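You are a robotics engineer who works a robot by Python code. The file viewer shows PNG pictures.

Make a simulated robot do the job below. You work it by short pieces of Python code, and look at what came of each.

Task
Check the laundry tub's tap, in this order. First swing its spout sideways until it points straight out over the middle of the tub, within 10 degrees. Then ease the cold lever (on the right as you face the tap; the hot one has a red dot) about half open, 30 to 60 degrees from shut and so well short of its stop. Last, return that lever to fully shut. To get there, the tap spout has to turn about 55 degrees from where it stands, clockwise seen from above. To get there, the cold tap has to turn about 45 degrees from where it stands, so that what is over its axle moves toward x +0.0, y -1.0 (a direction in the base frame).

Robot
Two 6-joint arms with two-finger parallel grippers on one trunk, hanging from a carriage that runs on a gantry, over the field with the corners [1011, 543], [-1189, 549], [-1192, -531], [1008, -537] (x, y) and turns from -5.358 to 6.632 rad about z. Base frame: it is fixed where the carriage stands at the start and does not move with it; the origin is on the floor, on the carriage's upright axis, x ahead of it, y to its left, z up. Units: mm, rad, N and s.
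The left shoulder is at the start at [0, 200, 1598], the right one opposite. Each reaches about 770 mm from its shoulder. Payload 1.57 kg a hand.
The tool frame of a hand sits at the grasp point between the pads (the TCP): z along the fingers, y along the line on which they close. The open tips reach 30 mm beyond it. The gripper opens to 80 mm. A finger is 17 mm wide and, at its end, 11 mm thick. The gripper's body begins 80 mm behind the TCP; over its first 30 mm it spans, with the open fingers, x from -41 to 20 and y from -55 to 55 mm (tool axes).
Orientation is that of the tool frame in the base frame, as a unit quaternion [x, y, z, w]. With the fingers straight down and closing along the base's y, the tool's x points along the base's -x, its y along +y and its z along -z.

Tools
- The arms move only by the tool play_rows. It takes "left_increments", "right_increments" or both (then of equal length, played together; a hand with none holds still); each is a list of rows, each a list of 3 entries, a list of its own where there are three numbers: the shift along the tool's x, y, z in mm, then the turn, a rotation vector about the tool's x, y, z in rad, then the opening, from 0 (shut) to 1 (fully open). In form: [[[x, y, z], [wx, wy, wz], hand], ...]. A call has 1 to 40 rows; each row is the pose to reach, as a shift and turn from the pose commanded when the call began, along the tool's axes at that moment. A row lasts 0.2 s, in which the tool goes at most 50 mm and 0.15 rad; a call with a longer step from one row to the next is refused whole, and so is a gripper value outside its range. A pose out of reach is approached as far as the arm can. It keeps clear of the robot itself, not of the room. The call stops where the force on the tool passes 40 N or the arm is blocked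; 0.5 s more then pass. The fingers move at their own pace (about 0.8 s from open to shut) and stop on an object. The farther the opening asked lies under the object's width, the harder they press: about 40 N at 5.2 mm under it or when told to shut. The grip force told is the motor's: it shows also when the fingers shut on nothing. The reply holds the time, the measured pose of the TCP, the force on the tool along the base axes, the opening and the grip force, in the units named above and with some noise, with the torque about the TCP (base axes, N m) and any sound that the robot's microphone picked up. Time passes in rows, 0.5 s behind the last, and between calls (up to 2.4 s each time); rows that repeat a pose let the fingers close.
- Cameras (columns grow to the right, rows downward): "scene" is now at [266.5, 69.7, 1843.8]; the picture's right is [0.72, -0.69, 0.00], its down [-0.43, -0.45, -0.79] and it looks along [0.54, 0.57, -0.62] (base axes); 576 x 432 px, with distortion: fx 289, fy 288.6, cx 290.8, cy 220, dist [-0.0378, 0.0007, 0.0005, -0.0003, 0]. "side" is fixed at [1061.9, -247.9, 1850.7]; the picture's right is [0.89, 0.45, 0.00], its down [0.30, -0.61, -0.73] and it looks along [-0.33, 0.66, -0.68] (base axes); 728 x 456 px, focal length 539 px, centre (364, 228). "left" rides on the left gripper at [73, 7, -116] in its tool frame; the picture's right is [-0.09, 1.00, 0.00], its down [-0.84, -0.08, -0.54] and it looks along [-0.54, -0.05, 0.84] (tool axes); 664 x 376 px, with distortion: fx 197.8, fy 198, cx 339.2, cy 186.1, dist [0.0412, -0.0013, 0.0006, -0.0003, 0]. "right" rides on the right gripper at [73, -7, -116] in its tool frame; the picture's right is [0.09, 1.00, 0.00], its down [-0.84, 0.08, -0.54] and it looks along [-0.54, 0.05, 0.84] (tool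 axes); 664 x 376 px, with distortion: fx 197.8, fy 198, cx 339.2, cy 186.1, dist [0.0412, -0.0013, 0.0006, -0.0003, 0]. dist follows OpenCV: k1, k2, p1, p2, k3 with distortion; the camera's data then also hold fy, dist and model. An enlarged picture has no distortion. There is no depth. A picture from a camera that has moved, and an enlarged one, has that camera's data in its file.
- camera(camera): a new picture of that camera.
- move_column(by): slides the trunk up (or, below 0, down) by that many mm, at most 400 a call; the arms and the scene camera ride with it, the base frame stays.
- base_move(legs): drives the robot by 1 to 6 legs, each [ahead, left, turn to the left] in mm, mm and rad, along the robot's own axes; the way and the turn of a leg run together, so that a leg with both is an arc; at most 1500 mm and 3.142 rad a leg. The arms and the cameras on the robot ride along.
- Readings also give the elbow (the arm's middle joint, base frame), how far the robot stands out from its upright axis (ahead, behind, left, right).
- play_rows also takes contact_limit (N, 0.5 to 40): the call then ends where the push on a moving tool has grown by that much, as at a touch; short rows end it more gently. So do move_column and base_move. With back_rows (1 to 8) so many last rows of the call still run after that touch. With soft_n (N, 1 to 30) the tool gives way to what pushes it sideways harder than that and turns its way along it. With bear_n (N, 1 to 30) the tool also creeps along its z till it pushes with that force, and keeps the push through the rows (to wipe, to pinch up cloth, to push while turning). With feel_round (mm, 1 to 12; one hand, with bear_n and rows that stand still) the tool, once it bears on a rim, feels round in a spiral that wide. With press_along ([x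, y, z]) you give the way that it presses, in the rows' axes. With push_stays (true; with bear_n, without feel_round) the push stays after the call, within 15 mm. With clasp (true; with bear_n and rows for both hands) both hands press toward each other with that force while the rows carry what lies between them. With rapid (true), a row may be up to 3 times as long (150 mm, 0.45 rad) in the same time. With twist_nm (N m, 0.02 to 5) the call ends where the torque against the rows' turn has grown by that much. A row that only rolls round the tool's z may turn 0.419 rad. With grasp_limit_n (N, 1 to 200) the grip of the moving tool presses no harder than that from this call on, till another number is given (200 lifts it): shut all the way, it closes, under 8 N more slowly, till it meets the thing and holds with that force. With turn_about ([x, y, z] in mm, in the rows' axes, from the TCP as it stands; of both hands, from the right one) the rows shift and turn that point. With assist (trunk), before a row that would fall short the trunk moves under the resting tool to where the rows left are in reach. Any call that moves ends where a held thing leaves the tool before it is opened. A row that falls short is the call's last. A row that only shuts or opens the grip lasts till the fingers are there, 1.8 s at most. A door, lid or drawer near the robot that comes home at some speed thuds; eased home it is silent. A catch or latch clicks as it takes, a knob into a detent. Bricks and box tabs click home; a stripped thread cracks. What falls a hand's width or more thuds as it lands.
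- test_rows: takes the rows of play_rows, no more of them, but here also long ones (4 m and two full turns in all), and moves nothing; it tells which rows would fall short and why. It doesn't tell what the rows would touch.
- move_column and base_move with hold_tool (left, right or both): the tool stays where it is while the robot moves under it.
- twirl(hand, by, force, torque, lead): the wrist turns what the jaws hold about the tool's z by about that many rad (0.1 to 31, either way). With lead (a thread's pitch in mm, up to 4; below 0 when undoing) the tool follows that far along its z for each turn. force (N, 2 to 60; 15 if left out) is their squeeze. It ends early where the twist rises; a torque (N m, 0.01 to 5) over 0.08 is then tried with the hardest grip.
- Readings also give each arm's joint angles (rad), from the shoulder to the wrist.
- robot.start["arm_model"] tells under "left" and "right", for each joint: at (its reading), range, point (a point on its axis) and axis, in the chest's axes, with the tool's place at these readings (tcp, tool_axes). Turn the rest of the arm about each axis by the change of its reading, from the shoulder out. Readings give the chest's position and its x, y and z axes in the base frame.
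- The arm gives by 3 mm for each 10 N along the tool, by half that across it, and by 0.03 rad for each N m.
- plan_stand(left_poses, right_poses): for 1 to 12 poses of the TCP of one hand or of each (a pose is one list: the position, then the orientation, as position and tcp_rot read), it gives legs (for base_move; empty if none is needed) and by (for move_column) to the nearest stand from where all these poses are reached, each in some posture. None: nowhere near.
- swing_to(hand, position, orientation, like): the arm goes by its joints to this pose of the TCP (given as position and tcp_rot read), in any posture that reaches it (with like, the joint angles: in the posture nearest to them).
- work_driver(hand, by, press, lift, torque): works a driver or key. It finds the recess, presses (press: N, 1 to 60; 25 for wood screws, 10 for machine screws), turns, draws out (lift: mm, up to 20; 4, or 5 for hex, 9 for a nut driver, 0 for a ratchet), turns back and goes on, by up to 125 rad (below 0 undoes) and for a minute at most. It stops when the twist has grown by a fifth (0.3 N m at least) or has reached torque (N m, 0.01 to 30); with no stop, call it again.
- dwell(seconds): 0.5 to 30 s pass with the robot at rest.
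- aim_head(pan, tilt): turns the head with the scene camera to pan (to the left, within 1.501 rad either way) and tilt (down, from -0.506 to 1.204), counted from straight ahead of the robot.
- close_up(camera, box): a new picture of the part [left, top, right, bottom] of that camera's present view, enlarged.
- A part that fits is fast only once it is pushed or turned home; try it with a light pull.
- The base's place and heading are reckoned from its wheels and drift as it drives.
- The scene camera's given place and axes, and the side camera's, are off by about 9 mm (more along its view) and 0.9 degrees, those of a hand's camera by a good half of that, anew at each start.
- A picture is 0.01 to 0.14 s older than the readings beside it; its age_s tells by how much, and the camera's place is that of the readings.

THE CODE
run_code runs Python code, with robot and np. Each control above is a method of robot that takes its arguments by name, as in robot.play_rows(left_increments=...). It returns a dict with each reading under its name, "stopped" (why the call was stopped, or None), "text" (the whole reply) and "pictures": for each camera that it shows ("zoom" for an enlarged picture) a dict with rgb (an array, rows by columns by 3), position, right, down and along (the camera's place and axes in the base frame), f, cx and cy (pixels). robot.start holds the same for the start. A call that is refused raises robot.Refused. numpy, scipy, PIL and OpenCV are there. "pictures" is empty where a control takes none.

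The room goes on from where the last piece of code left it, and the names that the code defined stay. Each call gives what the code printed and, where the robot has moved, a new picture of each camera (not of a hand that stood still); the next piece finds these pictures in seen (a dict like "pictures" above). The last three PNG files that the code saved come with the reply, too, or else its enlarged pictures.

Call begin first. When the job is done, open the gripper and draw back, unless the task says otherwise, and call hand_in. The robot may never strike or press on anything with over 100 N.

Request:
begin()

```text
The code runs in /workdir/runs/start0.
time_s: 0.0
left_position: [320.8, 199.3, 1000.4]
left_tcp_rot: [0.0, 0.969, 0.0, 0.247]
left_force: [-0.5, 0.2, -0.2]
left_wrist_torque: [-0.02, 0.01, -0.03]
left_finger_gap: 79.9
left_grasp_force: 0.0
left_joint angles: [0.0, -0.126, 0.0, 1.422, 0.0, -0.798, 0.0]
left_elbow: [-3.8, 200.3, 1291.5]
right_position: [336.8, 6.5, 1000.0]
right_tcp_rot: [0.0, 1.0, 0.0, 0.0]
right_force: [0.6, -0.2, 0.2]
right_wrist_torque: [-0.01, -0.01, 0.01]
right_finger_gap: 80.2
right_grasp_force: 0.1
right_joint angles: [-0.55, 0.7, 0.0, 0.26, 0.0, -0.96, 0.55]
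right_elbow: [190.4, -83.7, 1385.5]
trunk travel left (down, up): [-597.0, 39.0]
robot x, y, heading: [3.7, 0.5, 0.007]
stands out: [386.0, 94.0, 263.0, 286.0]
chest position: [0.2, 0.7, 1597.7]
chest axes: [[1.0, 0.0, 0.0], [0.0, 1.0, 0.0], [0.0, 0.0, 1.0]]
head pan, tilt: [0.808, 0.665]
at 0 s; pictures: scene, right, left, side
```

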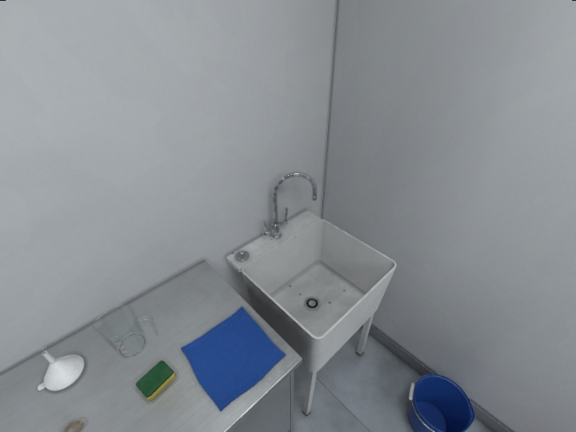

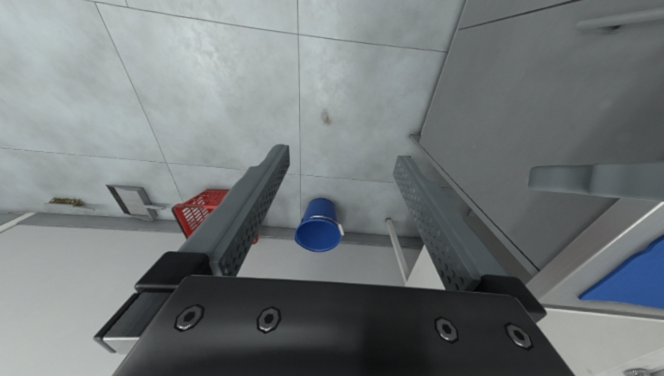

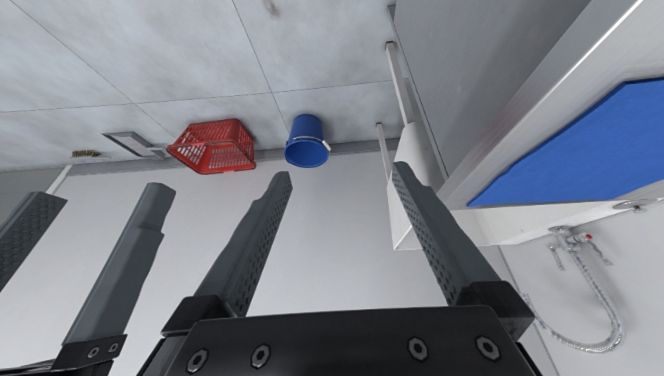

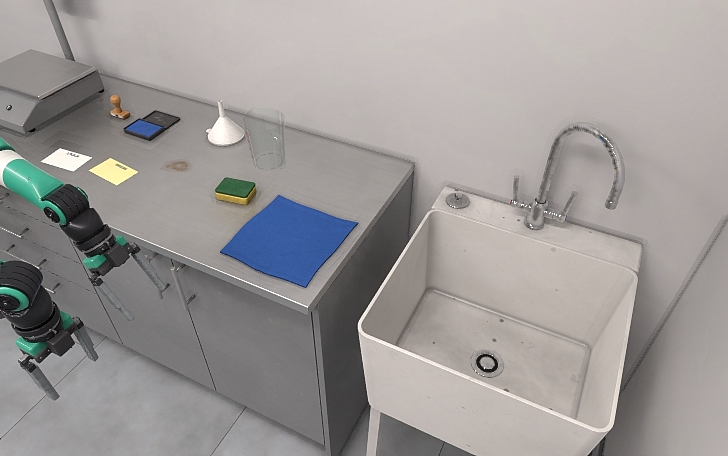

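```python
import pprint
print(robot.start.keys())
pprint.pprint(robot.start["arm_model"])
for k,p in robot.start['pictures'].items():
    print(k,{a:b for a,b in p.items() if a!='rgb'})
from PIL import Image
z1=robot.close_up(camera='side',box=[490,105,650,245])['pictures']['zoom']
z2=robot.close_up(camera='scene',box=[240,160,340,250])['pictures']['zoom']
for z in (z1,z2): print({a:b for a,b in z.items() if a!='rgb'}, z['rgb'].shape)
```

```text
dict_keys(['stopped', 'text', 'time_s', 'left_position', 'left_tcp_rot', 'left_force', 'left_wrist_torque', 'left_finger_gap', 'left_grasp_force', 'left_joint angles', 'left_elbow', 'right_position', 'right_tcp_rot', 'right_force', 'right_wrist_torque', 'right_finger_gap', 'right_grasp_force', 'right_joint angles', 'right_elbow', 'trunk travel left (down, up)', 'robot x, y, heading', 'stands out', 'chest position', 'chest axes', 'head pan, tilt', 'pictures', 'arm_model'])
{'left': {'at': [0.0, -0.12497, 0.0, 1.42314, 0.00052, -0.79727, 0.00017],
          'axis': [[0.0, 0.0, 1.0],
                   [0.0, -1.0, 0.0],
                   [0.0, 0.0, 0.0],
                   [0.0, -1.0, 0.0],
                   [-0.9631, 0.0, 0.2692],
                   [0.0002, -1.0, 0.0005],
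                   [-0.4802, 0.0003, 0.8772]],
          'point': [[0.0, 199.6, 95.2],
                    [0.0, 199.6, 0.0],
                    [-11.3, 199.6, -90.1],
                    [-4.6, 199.6, -304.7],
                    [58.9, 199.6, -357.1],
                    [212.8, 199.6, -400.2],
                    [246.4, 199.6, -461.6]],
          'range': [[-1.8675, 1.8675],
                    [-1.15192, 2.16421],
                    [0.0, 0.0],
                    [0.03491, 2.56563],
                    [-2.86234, 2.86234],
                    [-0.95993, 2.00713],
                    [-3.00197, 3.00197]],
          'slides': [False, False, False, False, False, False, False],
          'tcp': [320.9, 199.5, -597.5],
          'tool_axes': [[-0.8772, -0.0005, -0.4802],
                        [-0.0003, 1.0, -0.0005],
                        [0.4802, -0.0003, -0.8772]]},
 'right': {'at': [-0.54978, 0.69953, 0.0, 0.2604, 0.0, -0.95993, 0.54978],
           'axis': [[0.0, 0.0, -1.0],
                    [0.5225, -0.8526, 0.0],
                    [0.0, 0.0, 0.0],
                    [0.5225, -0.8526, 0.0],
                    [0.6985, 0.428, -0.5735],
                    [0.5225, -0.8526, 0.0],
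                    [0.0001, 0.0, -1.0]],
           'point': [[0.0, -199.6, 95.2],
                     [0.0, -199.6, 0.0],
                     [49.9, -169.0, -69.5],
                     [188.1, -84.3, -210.2],
                     [224.3, -62.1, -280.7],
                     [336.0, 6.3, -372.4],
                     [336.0, 6.3, -442.4]],
           'range': [[-1.8675, 1.8675],
                     [-1.15192, 2.16421],
                     [0.0, 0.0],
                     [0.03491, 2.56563],
                     [-2.86234, 2.86234],
                     [-0.95993, 2.00713],
                     [-3.00197, 3.00197]],
           'slides': [False, False, False, False, False, False, False],
           'tcp': [336.0, 6.3, -597.4],
           'tool_axes': [[-1.0, -0.0001, -0.0001],
                         [-0.0001, 1.0, 0.0],
                         [0.0001, 0.0, -1.0]]}}
scene {'position': array([ 266.5,   69.7, 1843.8]), 'right': array([ 0.7232, -0.6906,  0.    ]), 'down': array([-0.4264, -0.4465, -0.7867]), 'along': array([ 0.5433,  0.5689, -0.6174]), 'f': 289.0, 'cx': 290.8, 'cy': 220.0, 'fy': 288.6, 'dist': array([-0.0378,  0.0007,  0.0005, -0.0003,  0.    ]), 'model': 'radial', 'age_s': 0.034}
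right {'position': array([ 262.7,   -0. , 1116.9]), 'right': array([-0.093 ,  0.9956, -0.0012]), 'down': array([0.837 , 0.0788, 0.5416]), 'along': array([ 0.5393,  0.0494, -0.8406]), 'f': 197.8, 'cx': 339.2, 'cy': 186.1, 'fy': 198.0, 'dist': array([ 0.0412, -0.0013,  0.0006, -0.0003,  0.    ]), 'model': 'radial', 'age_s': 0.037}
left {'position': array([ 202.6,  206.4, 1068.7]), 'right': array([0.0804, 0.9958, 0.044 ]), 'down': array([ 0.4743, -0.0771,  0.877 ]), 'along': array([ 0.8767, -0.0497, -0.4786]), 'f': 197.8, 'cx': 339.2, 'cy': 186.1, 'fy': 198.0, 'dist': array([ 0.0412, -0.0013,  0.0006, -0.0003,  0.    ]), 'model': 'radial', 'age_s': 0.035}
side {'position': array([1061.9, -247.9, 1850.7]), 'right': array([0.8941, 0.448 , 0.    ]), 'down': array([ 0.3044, -0.6075, -0.7337]), 'along': array([-0.3287,  0.6559, -0.6795]), 'f': 538.6, 'cx': 364.0, 'cy': 228.0, 'age_s': 0.122}
{'position': array([1061.9, -247.9, 1850.7]), 'right': array([0.8941, 0.448 , 0.    ]), 'down': array([ 0.3044, -0.6075, -0.7337]), 'along': array([-0.3287,  0.6559, -0.6795]), 'f': 1754.3, 'cx': -307.0, 'cy': 400.6, 'age_s': 0.122} (456, 728, 3)
{'position': array([ 266.5,   69.7, 1843.8]), 'right': array([ 0.7232, -0.6906,  0.    ]), 'down': array([-0.4264, -0.4465, -0.7867]), 'along': array([ 0.5433,  0.5689, -0.6174]), 'f': 1391.1, 'cx': 291.7, 'cy': 290.1, 'age_s': 0.034} (435, 576, 3)
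at 0 s; pictures: 002_zoom.png, 003_zoom.png
```

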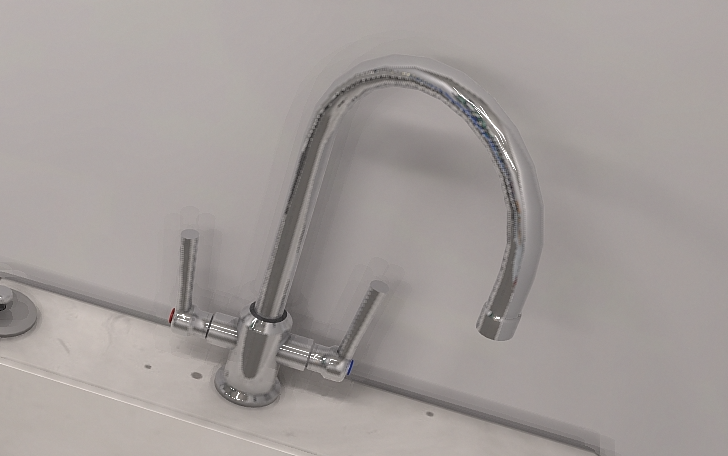

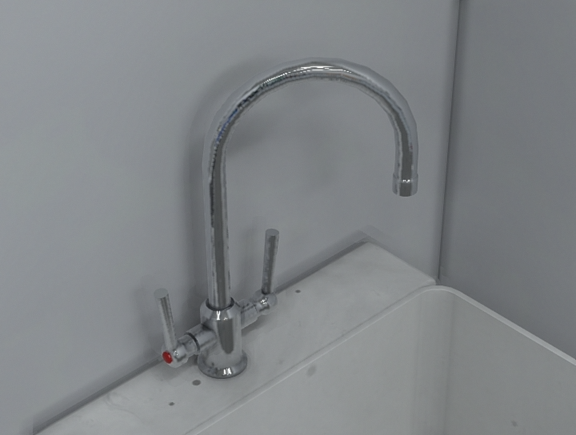

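```python
import cv2
from scipy.spatial.transform import Rotation as Rot
np.set_printoptions(precision=3,suppress=True)
def ray(p,u,v):
    if 'dist' in p and p.get('dist') is not None:
        K=np.array([[p['f'],0,p['cx']],[0,p.get('fy',p['f']),p['cy']],[0,0,1.]])
        x,y=cv2.undistortPoints(np.array([[[u,v]]],float),K,np.array(p['dist'],float))[0,0]
    else:
        x=(u-p['cx'])/p['f'];y=(v-p['cy'])/p.get('fy',p['f'])
    d=np.array(p['along'])+x*np.array(p['right'])+y*np.array(p['down'])
    return np.array(p['position'],float),d/np.linalg.norm(d)
def tri(*obs):
    A=np.zeros((3,3));b=np.zeros(3);rs=[]
    for p,u,v in obs:
        o,d=ray(p,u,v);M=np.eye(3)-np.outer(d,d);A+=M;b+=M@o;rs.append((o,M))
    X=np.linalg.solve(A,b)
    return X,[round(float(np.linalg.norm(M@(X-o))),1) for o,M in rs]
def proj(p,X):
    d=np.array(X,float)-p['position'];z=d@p['along'];x=d@p['right']/z;y=d@p['down']/z
    if p.get('dist') is not None:
        k1,k2,p1,p2,k3=p['dist'];r2=x*x+y*y;g=1+k1*r2+k2*r2*r2
        x,y=x*g+2*p1*x*y+p2*(r2+2*x*x),y*g+p1*(r2+2*y*y)+2*p2*x*y
    return np.array([p['cx']+p['f']*x,p['cy']+p.get('fy',p['f'])*y])
def onz(p,u,v,z):
    o,d=ray(p,u,v);return o+d*(z-o[2])/d[2]
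pts={'hot top':((190,234),(161,293)),'cold top':((379,286),(272,233)),'outlet':((496,330),(405,190)),'base':((247,385),(222,363)),'collar':((269,312),(220,303)),'red':((172,317),(167,357)),'cold hub':((338,366),(266,302))}
for k,(a,b) in pts.items(): print(k,*tri((z1,*a),(z2,*b)))
S=robot.start['pictures']
for k,(a,b) in {'drain':((487,362),(312,302)),'FL':((360,326),(316,338)),'FR':((611,431),(396,264)),'BL':((446,187),(227,257)),'BR':((642,244),(307,210)),'counter FR':((309,309),(301,359)),'counter BR':((414,163),(205,260))}.items():
    print(k,*tri((S['side'],*a),(S['scene'],*b)))
```

```text
hot top [915.673 935.027 994.758] [1.9, 1.9]
cold top [1063.602  933.606  995.337] [1.3, 1.3]
outlet [1144.908  825.371 1064.272] [1.2, 1.2]
base [989.848 935.106 860.036] [0.8, 0.8]
collar [990.662 935.088 941.065] [1.6, 1.6]
red [917.533 935.081 909.422] [2.7, 2.7]
cold hub [1053.757  933.572  908.747] [1.4, 1.4]
drain [989.507 663.35  560.47 ] [2.3, 2.3]
FL [719.613 411.812 857.759] [2.0, 2.0]
FR [1263.966  404.868  856.522] [4.3, 4.3]
BL [717.767 982.095 855.931] [0.8, 0.8]
BR [1261.798  976.88   862.521] [0.1, 0.1]
counter FR [609.607 379.76  895.936] [0.5, 0.5]
counter BR [611.216 984.558 908.094] [1.9, 1.9]
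at 0 s; pictures: none, as the robot has not moved
```

```python
def onplane(p,u,v,P,n):
    o,d=ray(p,u,v);return o+d*((np.array(P)-o)@n)/(d@np.array(n))
for uv in [(323,215),(330,110),(337,10)]: print('corner scene',onplane(S['scene'],*uv,[0,985,0],[0,1,0]))
for uv in [(625,385),(726,222)]: print('corner side',onplane(S['side'],*uv,[0,985,0],[0,1,0]))
for uv in [(375,335),(510,430)]: print('skirt',onz(S['scene'],*uv,0))
ax=np.array([990.3,935.1,0]);dirs=np.array([155,-110,0.]);dirs/=np.linalg.norm(dirs);n=np.cross(dirs,[0,0,1])
for uv in [(217,200),(216,160),(235,110),(275,80),(320,69),(370,82),(400,115),(407,150),(405,190)]:
    X=onplane(z2,*uv,ax,n);print(uv,(X-ax)@dirs,X[2])
AM=robot.start['arm_model']
def fk(side,q,chest=np.zeros(3),Rc=np.eye(3)):
    m=AM[side];R=np.eye(3);t=np.zeros(3);P=[]
    for i in range(7):
        a=np.array(m['axis'][i]);p=np.array(m['point'][i]);P.append(chest+Rc@(R@p+t))
        if np.linalg.norm(a)<.5: continue
        Ri=Rot.from_rotvec(a/np.linalg.norm(a)*(q[i]-m['at'][i])).as_matrix()
        t=R@(p-Ri@p)+t;R=R@Ri
    return chest+Rc@(R@np.array(m['tcp'])+t),Rc@R@np.array(m['tool_axes']).T,np.array(P)
print(fk('left',AM['left']['at'])[1],Rot.from_quat(robot.start['left_tcp_rot']).as_matrix())
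z3=robot.close_up(camera='side',box=[0,130,200,410])['pictures']['zoom']
```

```text
corner scene [1423.003  985.     737.789]
corner scene [1408.271  985.    1396.793]
corner scene [1403.458  985.    1807.234]
corner side [1404.362  985.     267.976]
corner side [1405.818  985.     991.911]
skirt [1420.922  437.592    0.   ]
skirt [1469.233 -414.352    0.   ]
(217, 200) 1.115653718343655 1072.2860654460287
(216, 160) 1.6953013464828688 1118.6151306904917
(235, 110) 21.3726437349174 1172.2323807098442
(275, 80) 59.389100560030705 1201.0442209956318
(320, 69) 101.52928594716772 1209.1742176373841
(370, 82) 149.2769971265592 1191.5441746965953
(400, 115) 179.86730454120516 1153.0667877881097
(407, 150) 188.81393190787875 1112.7487467801816
(405, 190) 189.23486543647962 1065.7068619123147
[[-0.877 -0.     0.48 ]
 [-0.001  1.    -0.   ]
 [-0.48  -0.001 -0.877]] [[-0.878  0.     0.479]
 [ 0.     1.     0.   ]
 [-0.479  0.    -0.878]]
at 0 s; pictures: 004_zoom.png
```

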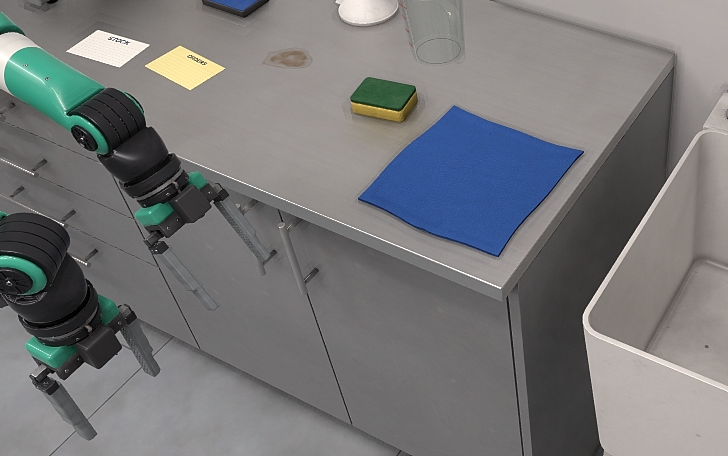

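```python
from scipy.optimize import least_squares
def Rz(a): return Rot.from_euler('z',a).as_matrix()
def toolR(yaw,pitch,roll=0):
    y,p=np.radians(yaw),np.radians(pitch)
    z=np.array([np.cos(y)*np.cos(p),np.sin(y)*np.cos(p),-np.sin(p)]);yy=np.array([-np.sin(y),np.cos(y),0]);x=np.cross(yy,z)
    return np.c_[x,yy,z]@Rz(np.radians(roll))
idx=[0,1,3,4,5,6]
def ik(side,P,R,chest,head,q0=None):
    rg=np.array(AM[side]['range'])[idx]
    if q0 is None: q0=np.array([0,0,0,1.2,0,0.3,0.])
    def f(x):
        q=np.zeros(7);q[idx]=x;p,r,_=fk(side,q,np.array(chest,float),Rz(head))
        return np.r_[p-P,200*Rot.from_matrix(r@R.T).as_rotvec()]
    s=least_squares(f,np.clip(np.array(q0)[idx],rg[:,0]+1e-3,rg[:,1]-1e-3),bounds=(rg[:,0],rg[:,1]))
    q=np.zeros(7);q[idx]=s.x
    return q,np.linalg.norm(s.fun)
def spoutP(a,z=1092,r=190): return ax+np.array([r*np.cos(np.radians(a)),r*np.sin(np.radians(a)),z])
for chest in ([880,280,1450],[900,330,1450],[950,350,1420]):
    print(chest);q=None
    for a in np.linspace(-35.4,-90,5):
        q,e=ik('right',spoutP(a),toolR(a+180-20,15),chest,np.pi/2,q);print('  sp',round(a),q,round(e,1))
hub=np.array([1055,934,909.])
for chest in ([950,400,1420],[980,430,1420],[980,450,1450]):
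    print(chest);q=None
    for a in (0,15,30,45):
        Rx=Rot.from_euler('x',a,degrees=True).as_matrix()
        P=hub+Rx@np.array([7,0,70.]);R=Rx@toolR(105,42)
        q,e=ik('right',P,R,chest,np.pi/2,q);print('  lv',a,q,round(e,1),fk('right',q,np.array(chest),Rz(np.pi/2))[2][[3,5]].round().tolist())
```

```text
[880, 280, 1450]
  sp -35 [ 0.477  0.526  0.     0.954 -1.82   1.074  1.609] 0.0
  sp -49 [ 0.351  0.194  0.     1.479 -2.053  0.798  1.993] 0.0
  sp -63 [ 0.094  0.003  0.     1.721 -2.654  0.47   2.642] 0.0
  sp -76 [-0.019 -0.061  0.     1.719 -2.862  0.303  2.907] 46.6
  sp -90 [-0.088 -0.064  0.     1.636 -2.862  0.152  2.958] 104.8
[900, 330, 1450]
  sp -35 [ 0.491  0.301  0.     1.324 -1.889  1.129  1.761] 0.0
  sp -49 [ 0.345  0.013  0.     1.71  -2.098  0.817  2.056] 0.0
  sp -63 [ 0.025 -0.165  0.     1.896 -2.796  0.448  2.788] 0.0
  sp -76 [-0.058 -0.221  0.     1.869 -2.862  0.291  2.915] 54.9
  sp -90 [-0.125 -0.219  0.     1.794 -2.862  0.162  2.968] 114.4
[950, 350, 1420]
  sp -35 [ 0.382  0.165  0.     1.646 -2.01   1.097  1.998] 0.0
  sp -49 [ 0.178 -0.085  0.     1.944 -2.339  0.769  2.347] 0.0
  sp -63 [-0.08  -0.215  0.     2.038 -2.862  0.51   2.886] 20.2
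  sp -76 [-0.145 -0.261  0.     2.002 -2.862  0.369  2.941] 78.9
  sp -90 [-0.211 -0.248  0.     1.923 -2.862  0.251  2.99 ] 138.9
[950, 400, 1420]
  lv 0 [-0.118  0.361  0.     1.271  0.148 -0.805 -0.199] 0.0 [[1133.0, 537.0, 1149.0], [1105.0, 773.0, 1130.0]]
  lv 15 [-0.137  0.195  0.     1.308  0.178 -0.419 -0.276] 0.0 [[1137.0, 491.0, 1129.0], [1105.0, 721.0, 1080.0]]
  lv 30 [-0.155  0.137  0.     1.116 -0.42   0.104  0.276] 0.0 [[1138.0, 474.0, 1124.0], [1105.0, 684.0, 1019.0]]
  lv 45 [-0.166  0.331  0.     0.427 -0.036  0.847 -0.159] 0.0 [[1128.0, 528.0, 1144.0], [1105.0, 664.0, 951.0]]
[980, 430, 1420]
  lv 0 [-0.214  0.27   0.     1.41   0.048 -0.844 -0.064] 0.0 [[1156.0, 541.0, 1137.0], [1105.0, 773.0, 1130.0]]
  lv 15 [-0.25   0.11   0.     1.422 -0.066 -0.441 -0.001] 0.0 [[1163.0, 495.0, 1123.0], [1105.0, 721.0, 1080.0]]
  lv 30 [-0.285  0.052  0.     1.226  0.877  0.109 -0.988] 0.0 [[1166.0, 477.0, 1119.0], [1105.0, 684.0, 1019.0]]
  lv 45 [-0.308  0.181  0.     0.688  0.169  0.744 -0.313] 0.0 [[1153.0, 513.0, 1128.0], [1105.0, 664.0, 951.0]]
[980, 450, 1450]
  lv 0 [-0.227  0.209  0.     1.372  0.039 -0.744 -0.052] 0.0 [[1158.0, 543.0, 1161.0], [1105.0, 773.0, 1130.0]]
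  lv 15 [-0.268  0.068  0.     1.345 -0.138 -0.325  0.078] 0.0 [[1165.0, 502.0, 1150.0], [1105.0, 721.0, 1080.0]]
  lv 30 [-0.308  0.043  0.     1.092  0.47   0.237 -0.567] 0.0 [[1166.0, 494.0, 1149.0], [1105.0, 684.0, 1019.0]]
  lv 45 [-0.334  0.318  0.     0.251  0.163  1.027 -0.271] 4.1 [[1138.0, 570.0, 1173.0], [1106.0, 663.0, 957.0]]
at 0 s; pictures: none, as the robot has not moved
```

```python
rgR=np.array(AM['right']['range'])
def margin(q): return min(np.min(q[idx]-rgR[idx,0]),np.min(rgR[idx,1]-q[idx]))
def evalpath(poses,chest,head,q0):
    q=q0;Q=[]
    for P,R in poses:
        q,e=ik('right',P,R,chest,head,q)
        if e>1: return None
        Q.append(q)
    Q=np.array(Q);return min(margin(q) for q in Q),np.abs(Q[:,5]).min(),np.abs(np.diff(Q,axis=0)).sum(0).max(),Q
def lvposes(yaw,pitch):
    out=[]
    for a in (0,12,24,36,47):
        Rx=Rot.from_euler('x',a,degrees=True).as_matrix();R=toolR(yaw,pitch)
        out.append((hub+Rx@(np.array([7,0,70.])-10*R[:,2]),Rx@R))
    return out
res=[]
for cx in (800,880):
  for cy in (400,480):
    for cz in (1400,1450):
      for yaw,pitch in ((110,35),(110,45),(120,35),(120,45)):
        r=evalpath(lvposes(yaw,pitch),[cx,cy,cz],np.pi/2,np.array([0,0.2,0,1.3,-2.3,0.8,2.3]))
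        if r: res.append((cx,cy,cz,yaw,pitch,*np.round(r[:3],2)))
for r in res: print(r)
```

```text
(800, 400, 1400, 110, 45, np.float64(0.22), np.float64(0.65), np.float64(1.9))
(800, 400, 1400, 120, 45, np.float64(0.35), np.float64(0.83), np.float64(1.66))
(800, 480, 1400, 110, 35, np.float64(0.43), np.float64(0.83), np.float64(1.87))
(800, 480, 1400, 110, 45, np.float64(0.24), np.float64(0.79), np.float64(1.72))
(800, 480, 1400, 120, 35, np.float64(0.56), np.float64(1.04), np.float64(1.67))
(800, 480, 1400, 120, 45, np.float64(0.35), np.float64(0.98), np.float64(1.5))
(800, 480, 1450, 110, 45, np.float64(0.28), np.float64(0.75), np.float64(1.99))
(800, 480, 1450, 120, 45, np.float64(0.39), np.float64(0.93), np.float64(1.79))
(880, 400, 1400, 110, 45, np.float64(0.08), np.float64(0.39), np.float64(2.3))
(880, 400, 1400, 120, 45, np.float64(0.24), np.float64(0.59), np.float64(1.91))
(880, 480, 1400, 110, 35, np.float64(0.25), np.float64(0.51), np.float64(2.28))
(880, 480, 1400, 110, 45, np.float64(0.08), np.float64(0.45), np.float64(2.2))
(880, 480, 1400, 120, 35, np.float64(0.43), np.float64(0.77), np.float64(1.92))
(880, 480, 1400, 120, 45, np.float64(0.24), np.float64(0.67), np.float64(1.82))
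(880, 480, 1450, 110, 45, np.float64(0.12), np.float64(0.45), np.float64(2.41))
(880, 480, 1450, 120, 45, np.float64(0.28), np.float64(0.68), np.float64(2.04))
at 0 s; pictures: none, as the robot has not moved
```

```python
res=[]
for cx in (820,900):
  for cy in (300,400):
    for cz in (1520,1598):
      for off,pitch in ((-25,0),(-25,10),(-15,0),(-25,35)):
        poses=[(spoutP(a),toolR(a+180+off,pitch)) for a in np.linspace(-35.4,-90,5)]
        r=evalpath(poses,[cx,cy,cz],np.pi/2,np.array([0.3,0.2,0,1.0,-1,0.8,1]))
        if r: res.append((cx,cy,cz,off,pitch,*[round(float(v),2) for v in r[:3]],r[3][0].round(2),r[3][-1].round(2)))
for r in res: print(r)
for q in ([0,-0.9,0,2.3,0,-0.3,0],[0,-0.7,0,2.3,0,-0.5,0],[0,-0.6,0,2.3,0,-0.6,0]):
    p,R,J=fk('left',q);print(p,R[:,2],J[3],J[5])
```

```text
(820, 400, 1520, -25, 0, 0.39, 0.6, 2.81, array([ 0.8 ,  0.47,  0.  ,  0.42, -1.41,  1.37,  0.88]), array([-0.72, -0.16,  0.  ,  1.32,  1.4 ,  1.19, -1.13]))
(900, 300, 1520, -25, 10, 0.55, 0.05, 3.14, array([ 0.44,  0.5 ,  0.  ,  0.59, -1.43,  0.95,  1.1 ]), array([-0.69,  0.24,  0.  ,  1.03,  1.62,  1.1 , -1.32]))
(900, 400, 1520, -25, 0, 0.59, 0.43, 2.86, array([ 0.6 ,  0.16,  0.  ,  0.95, -1.36,  1.17,  1.07]), array([-0.97,  0.05,  0.  ,  1.1 ,  1.5 ,  1.42, -1.14]))
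(900, 400, 1520, -25, 10, 0.65, 0.1, 3.34, array([ 0.59,  0.09,  0.  ,  1.24, -1.64,  1.08,  1.38]), array([-0.95, -0.02,  0.  ,  1.36,  1.7 ,  1.36, -1.37]))
(900, 400, 1520, -15, 0, 0.62, 0.57, 2.85, array([ 0.64,  0.35,  0.  ,  0.66, -1.44,  1.37,  0.99]), array([-0.92, -0.08,  0.  ,  1.25,  1.41,  1.21, -1.14]))
[ 210.017  199.589 -389.346] [ 0.891  0.    -0.454] [-216.496  199.6   -214.459] [   9.486  199.6   -287.365]
[ 266.918  199.587 -381.733] [ 0.891  0.    -0.454] [-169.574  199.6   -253.195] [  66.387  199.6   -279.752]
[ 294.515  199.586 -373.708] [ 0.891  0.    -0.454] [-143.45   199.6   -268.859] [  93.984  199.6   -271.727]
at 0 s; pictures: none, as the robot has not moved
```

```python
def show(r,keys=('stopped','right_position','right_tcp_rot','right_force','right_wrist_torque','right_finger_gap','right_grasp_force','right_joint angles','right_elbow','robot x, y, heading','chest position')):
    for k in keys: print(k,r.get(k))
def quat(R): return Rot.from_matrix(R).as_quat().tolist()
ch=np.array([0,0,1597.7])
qL=[0,-0.7,0,2.3,0,-0.5,0]
p,R,_=fk('left',qL,ch)
r=robot.swing_to(hand='left',position=p.tolist(),orientation=quat(R),like=qL);print(r['text'])
Pr=np.array([330,-320,1597.7-428]);Rr=toolR(30,0)
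q,e=ik('right',Pr,Rr,ch,0,np.array([0.6,0.16,0,0.95,-1.36,1.17,1.07]));print(q,e)
r=robot.swing_to(hand='right',position=Pr.tolist(),orientation=quat(Rr),like=q.tolist());print(r['text'])
```

```text
time_s: 2.0
left_position: [266.4, 199.4, 1216.9]
left_tcp_rot: [-0.002, 0.853, 0.0, 0.521]
left_force: [-0.1, 0.4, -0.6]
left_wrist_torque: [0.01, 0.01, 0.02]
left_finger_gap: 79.9
left_grasp_force: 0.0
left_joint angles: [-0.005, -0.7, 0.0, 2.306, -0.012, -0.51, 0.016]
left_elbow: [-171.5, 202.0, 1344.2]
right_position: [336.8, 6.5, 1000.1]
right_tcp_rot: [0.0, 1.0, 0.0, 0.0]
right_force: [0.6, -0.1, -1.4]
right_wrist_torque: [-0.03, 0.04, 0.01]
right_finger_gap: 80.2
right_grasp_force: 0.0
right_joint angles: [-0.55, 0.7, 0.0, 0.26, 0.0, -0.96, 0.55]
right_elbow: [190.4, -83.7, 1385.5]
trunk travel left (down, up): [-597.0, 39.0]
robot x, y, heading: [3.7, 0.5, 0.007]
stands out: [386.0, 227.0, 263.0, 286.0]
chest position: [0.2, 0.7, 1597.7]
chest axes: [[1.0, 0.0, 0.0], [0.0, 1.0, 0.0], [0.0, 0.0, 1.0]]
head pan, tilt: [0.808, 0.665]
[ 1.045  0.128  0.     0.996 -1.57   1.569  1.123] 9.210698557075715e-12
time_s: 5.7
left_position: [266.5, 199.3, 1216.9]
left_tcp_rot: [-0.001, 0.853, 0.0, 0.522]
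left_force: [-0.5, 0.2, 0.5]
left_wrist_torque: [-0.01, 0.0, -0.02]
left_finger_gap: 79.9
left_grasp_force: 0.1
left_joint angles: [-0.005, -0.7, 0.0, 2.304, -0.01, -0.506, 0.014]
left_elbow: [-171.2, 197.4, 1342.2]
right_position: [329.9, -320.2, 1169.1]
right_tcp_rot: [-0.183, 0.681, 0.184, 0.684]
right_force: [-0.5, -0.9, -0.1]
right_wrist_torque: [0.0, 0.01, -0.03]
right_finger_gap: 80.2
right_grasp_force: 0.1
right_joint angles: [1.045, 0.133, 0.0, 0.984, -1.567, 1.571, 1.117]
right_elbow: [35.1, -263.5, 1302.6]
trunk travel left (down, up): [-597.0, 39.0]
robot x, y, heading: [3.7, 0.5, 0.007]
stands out: [382.0, 227.0, 263.0, 490.0]
chest position: [0.2, 0.7, 1597.7]
chest axes: [[1.0, 0.0, 0.0], [0.0, 1.0, 0.0], [0.0, 0.0, 1.0]]
head pan, tilt: [0.808, 0.665]
at 6 s; pictures: scene, right, left, side
```

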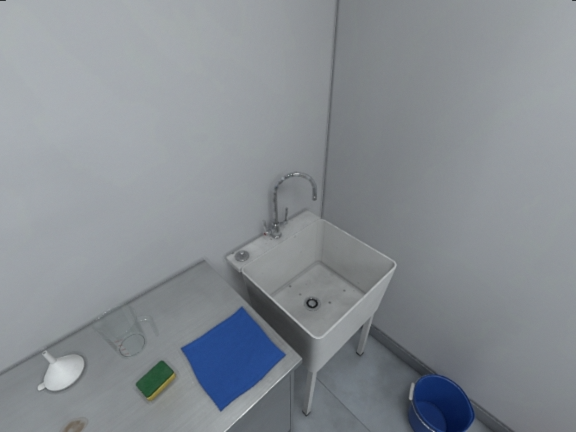

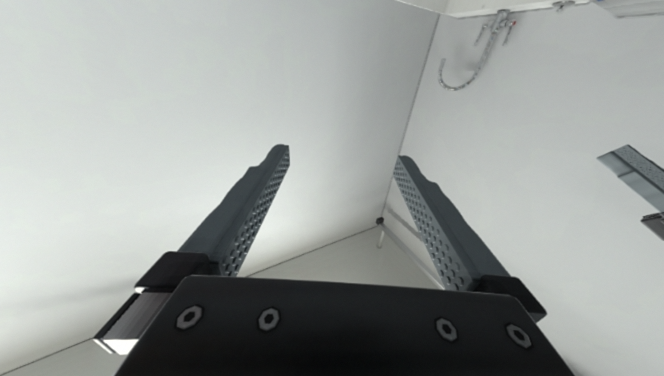

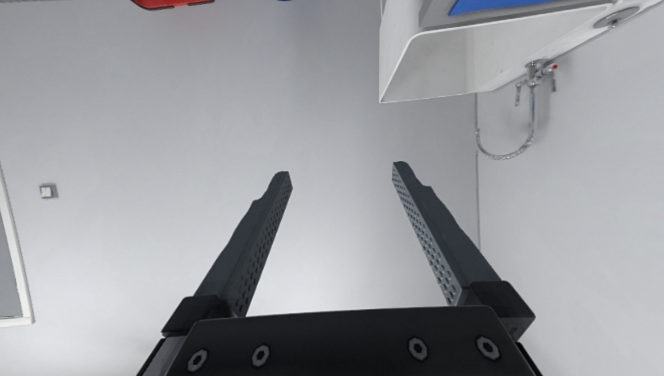

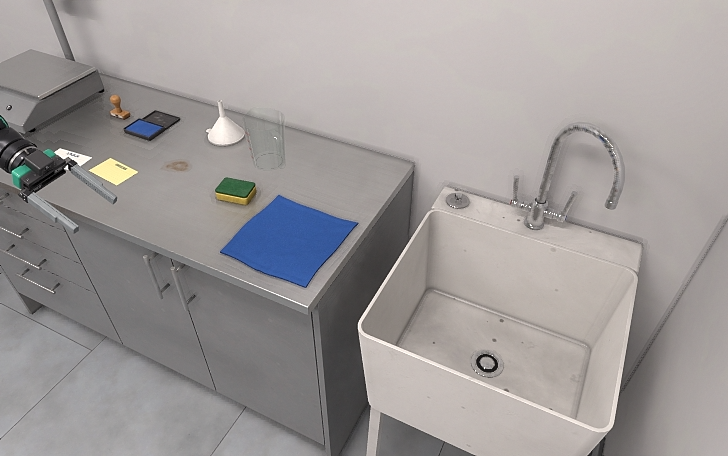

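```python
r=robot.base_move(legs=[[0,0,np.pi/2],[280,-830,0]]);print(r['text'])
r=robot.aim_head(pan=-0.3,tilt=0.95);show(r)
```

```text
time_s: 14.2
left_position: [655.8, 525.2, 1216.1]
left_tcp_rot: [-0.594, 0.613, 0.362, 0.375]
left_force: [-0.8, 0.2, 0.5]
left_wrist_torque: [0.0, 0.0, 0.01]
left_finger_gap: 79.9
left_grasp_force: 0.0
left_joint angles: [-0.002, -0.698, 0.0, 2.302, -0.007, -0.506, 0.009]
left_elbow: [640.4, 90.5, 1343.5]
right_position: [1176.5, 569.6, 1169.0]
right_tcp_rot: [-0.605, 0.364, 0.607, 0.365]
right_force: [0.2, 0.1, -0.2]
right_wrist_torque: [0.01, 0.0, 0.04]
right_finger_gap: 80.2
right_grasp_force: 0.1
right_joint angles: [1.045, 0.131, 0.0, 0.988, -1.567, 1.571, 1.119]
right_elbow: [1107.3, 278.1, 1303.0]
trunk travel left (down, up): [-597.0, 39.0]
robot x, y, heading: [843.0, 251.2, 1.532]
stands out: [381.0, 227.0, 263.0, 489.0]
chest position: [844.5, 251.8, 1598.4]
chest axes: [[0.0367, 0.9993, -0.0001], [-0.9993, 0.0367, 0.0001], [0.0001, 0.0001, 1.0]]
head pan, tilt: [0.808, 0.665]
stopped None
right_position [1176.9, 569.7, 1169.2]
right_tcp_rot [-0.605, 0.363, 0.607, 0.365]
right_force [-0.9, 0.4, 0.1]
right_wrist_torque [-0.05, 0.01, -0.03]
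right_finger_gap 80.2
right_grasp_force 0.0
right_joint angles [1.045, 0.131, 0.0, 0.99, -1.567, 1.571, 1.119]
right_elbow [1108.5, 274.0, 1303.3]
robot x, y, heading [843.2, 251.3, 1.532]
chest position [844.8, 251.9, 1598.4]
at 16 s; pictures: scene, right, left, side
```

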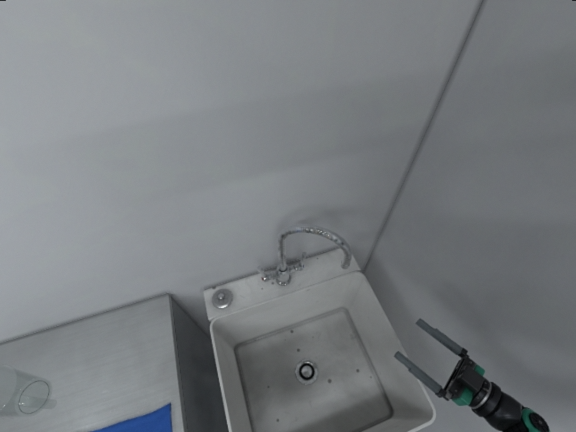

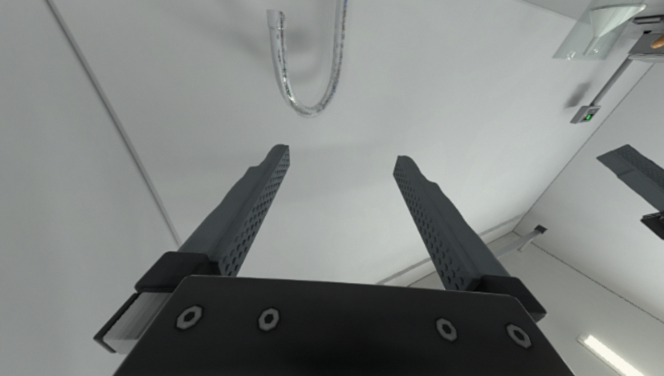

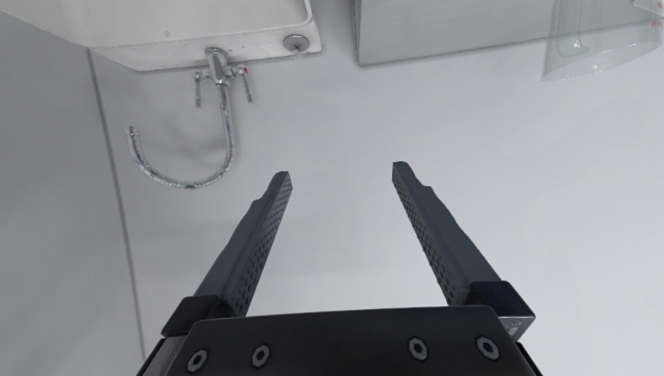

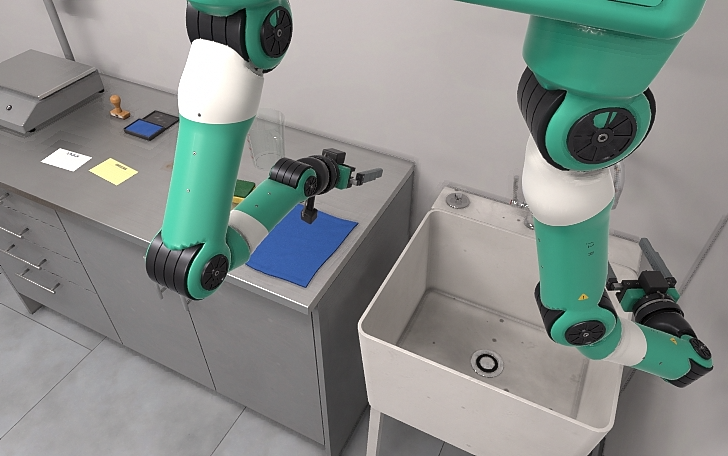

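```python
r=robot.base_move(legs=[[130,0,0.035]]);show(r)
r=robot.move_column(by=-78);show(r)
r=robot.aim_head(pan=-0.35,tilt=1.05)
def snap(cam): return robot.camera(camera=cam)['pictures'][cam]
def zoomat(cam,X,w=60,h=None):
    p=snap(cam);u,v=proj(p,X);H,W=p['rgb'].shape[:2];h=h or w*H/W
    l=min(max(u-w,0),W-2*w);t=min(max(v-h,0),H-2*h)
    return robot.close_up(camera=cam,box=[int(l),int(t),int(l+2*w),int(t+2*h)])['pictures']['zoom']
a1=zoomat('scene',[1050,890,1020],80)
a2=zoomat('left',[1040,900,1040],140)
a3=zoomat('right',[1080,870,1100],130)
for a in (a1,a2,a3): print([proj(a,X).round() for X in ([1144.9,825.4,1064.3],[1063.6,933.6,995.3],[915.7,935,994.8])])
```

```text
stopped None
right_position [1169.2, 711.1, 1170.4]
right_tcp_rot [-0.611, 0.354, 0.613, 0.355]
right_force [0.5, 0.5, -0.4]
right_wrist_torque [0.0, -0.02, -0.01]
right_finger_gap 80.2
right_grasp_force 0.0
right_joint angles [1.045, 0.131, 0.0, 0.99, -1.567, 1.571, 1.119]
right_elbow [1110.8, 418.0, 1301.8]
robot x, y, heading [848.0, 383.6, 1.571]
chest position [847.0, 381.7, 1598.6]
stopped None
right_position [1167.5, 712.0, 1092.2]
right_tcp_rot [-0.612, 0.352, 0.613, 0.355]
right_force [-0.5, -0.2, 0.1]
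right_wrist_torque [0.0, 0.0, 0.02]
right_finger_gap 80.2
right_grasp_force 0.0
right_joint angles [1.045, 0.129, 0.0, 0.995, -1.569, 1.571, 1.122]
right_elbow [1107.7, 419.4, 1224.1]
robot x, y, heading [848.0, 384.0, 1.571]
chest position [847.6, 381.8, 1518.9]
[array([458., 232.]), array([278., 175.]), array([ 98., 236.])]
[array([ 55., 226.]), array([311., 148.]), array([473., 132.])]
[array([257., 139.]), array([319., -35.]), array([504.,  -5.])]
at 20 s; pictures: scene, right, left, side, 015_zoom.png, 017_zoom.png, 019_zoom.png
```

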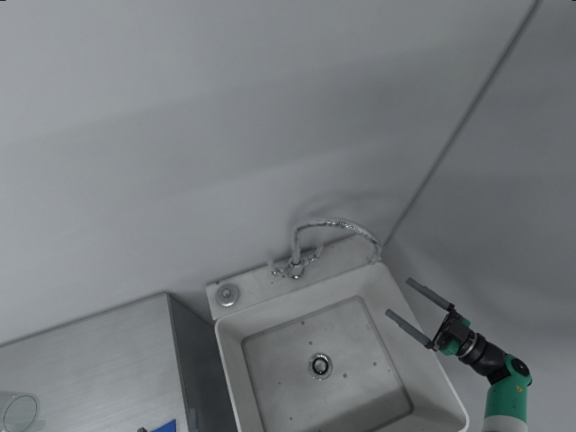

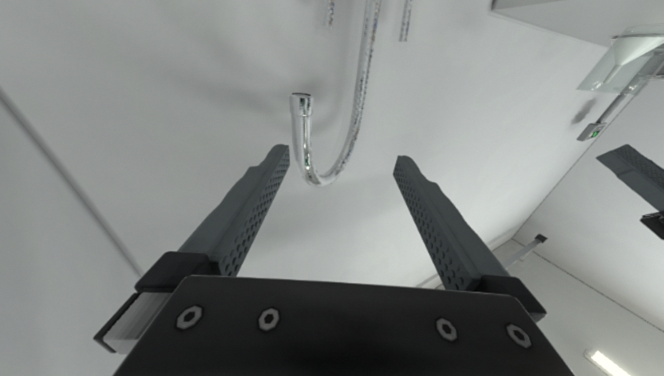

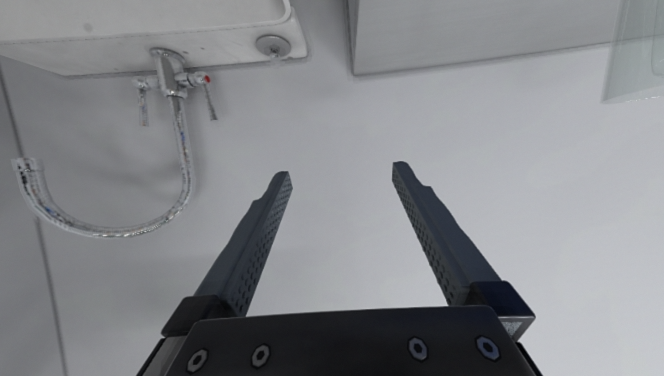

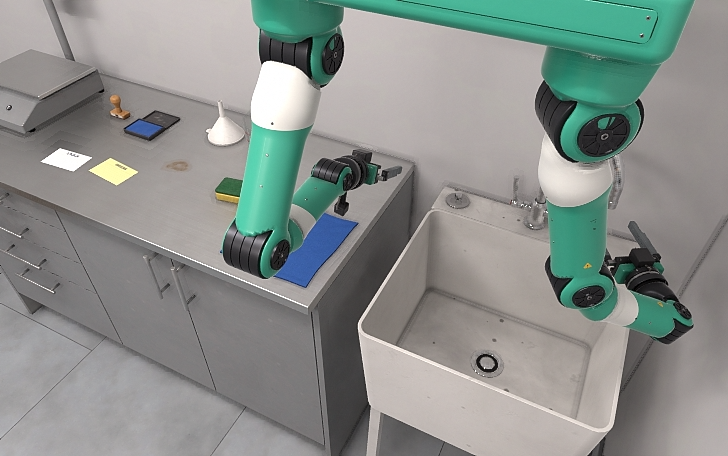

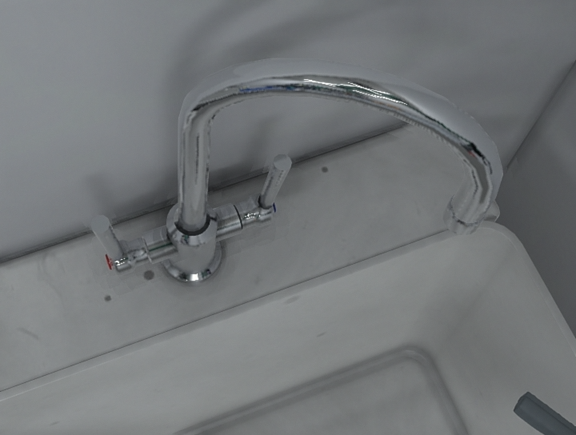

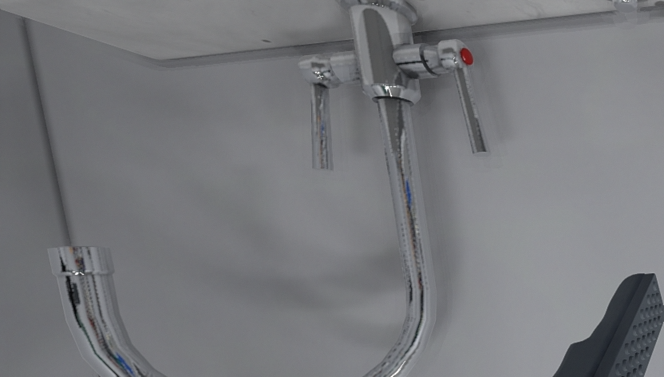

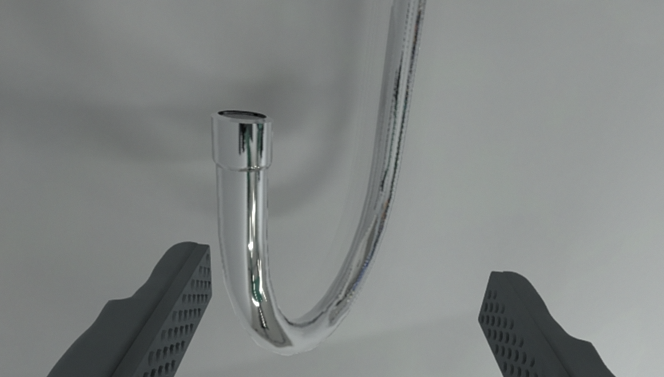

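```python
print('outlet L+R',*tri((a2,78,248),(a3,242,117)))
print('outlet all',*tri((a2,78,248),(a3,242,117),(a1,465,220)))
print('aerator top L+R',*tri((a2,83,273),(a3,242,167)))
sr=seen['right']
print('cold top',*tri((a2,323,168),(a1,283,161)),*tri((a2,323,168),(sr,329,25)),*tri((a2,323,168),(a1,283,161),(sr,329,25)))
print('hot top',*tri((a2,480,152),(a1,100,221)),*tri((a2,480,152),(sr,404,41)),*tri((a2,480,152),(a1,100,221),(sr,404,41)))
print('collar',*tri((a2,393,97),(a1,192,224)))
print('red',*tri((a2,466,56),(a1,110,262)))
ss=seen['scene']
print('drain',onz(ss,320,365,560))
```

```text
outlet L+R [1147.841  837.69  1068.439] [10.6, 10.6]
outlet all [1149.547  833.913 1068.17 ] [10.9, 11.0, 4.2]
aerator top L+R [1147.673  837.828 1087.746] [9.1, 9.1]
cold top [1065.732  939.749 1010.843] [2.9, 2.9] [1065.188  942.752  997.542] [13.0, 13.0] [1067.668  942.623  997.852] [12.6, 3.4, 13.7]
hot top [ 918.624  941.208 1009.748] [2.0, 2.0] [916.222 940.774 998.795] [11.4, 11.4] [918.244 942.436 998.921] [10.8, 3.1, 12.3]
collar [988.983 935.991 957.014] [4.1, 4.1]
red [919.212 938.123 928.584] [3.6, 3.6]
drain [994.635 670.672 560.   ]
at 20 s; pictures: none, as the robot has not moved
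```

```python
st=robot.dwell(seconds=0.5)
def pose(r,h='right'): return np.array(r[h+'_position'],float),Rot.from_quat(r[h+'_tcp_rot']).as_matrix()
from PIL import ImageDraw
ims=[]
for h in ('right','left'):
    P,R=pose(st,h)
    z=robot.close_up(camera=h,box=[240,110,450,230])['pictures']['zoom']
    im=Image.fromarray(z['rgb']);d=ImageDraw.Draw(im)
    for sy in (-1,1):
        for pt in ([8.5,40*sy,30],[-8.5,40*sy,30],[8.5,51*sy,30],[8.5,40*sy,0],[-8.5,40*sy,0]):
            u,v=proj(z,P+R@np.array(pt));d.ellipse([u-2,v-2,u+2,v+2],fill='red');print(h,pt,round(u),round(v))
    ims.append(np.array(im))
    print(h,R.T@(z['position']-P))
Image.fromarray(np.vstack(ims)).resize((1328,2*(ims[0].shape[0]+ims[1].shape[0]))).save('tips.png')
```

```text
right [8.5, -40, 30] 160 122
right [-8.5, -40, 30] 162 182
right [8.5, -51, 30] 115 118
right [8.5, -40, 0] 129 177
right [-8.5, -40, 0] 134 244
right [8.5, 40, 30] 475 150
right [-8.5, 40, 30] 460 207
right [8.5, 51, 30] 517 153
right [8.5, 40, 0] 505 208
right [-8.5, 40, 0] 486 272
right [  71.631   -6.918 -116.592]
left [8.5, -40, 30] 157 144
left [-8.5, -40, 30] 171 202
left [8.5, -51, 30] 114 148
left [8.5, -40, 0] 127 202
left [-8.5, -40, 0] 146 267
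left [8.5, 40, 30] 474 117
left [-8.5, 40, 30] 471 178
left [8.5, 51, 30] 519 113
left [8.5, 40, 0] 506 171
left [-8.5, 40, 0] 500 240
left [  69.981    5.511 -116.422]
at 20 s; pictures: scene, side, tips.png
```

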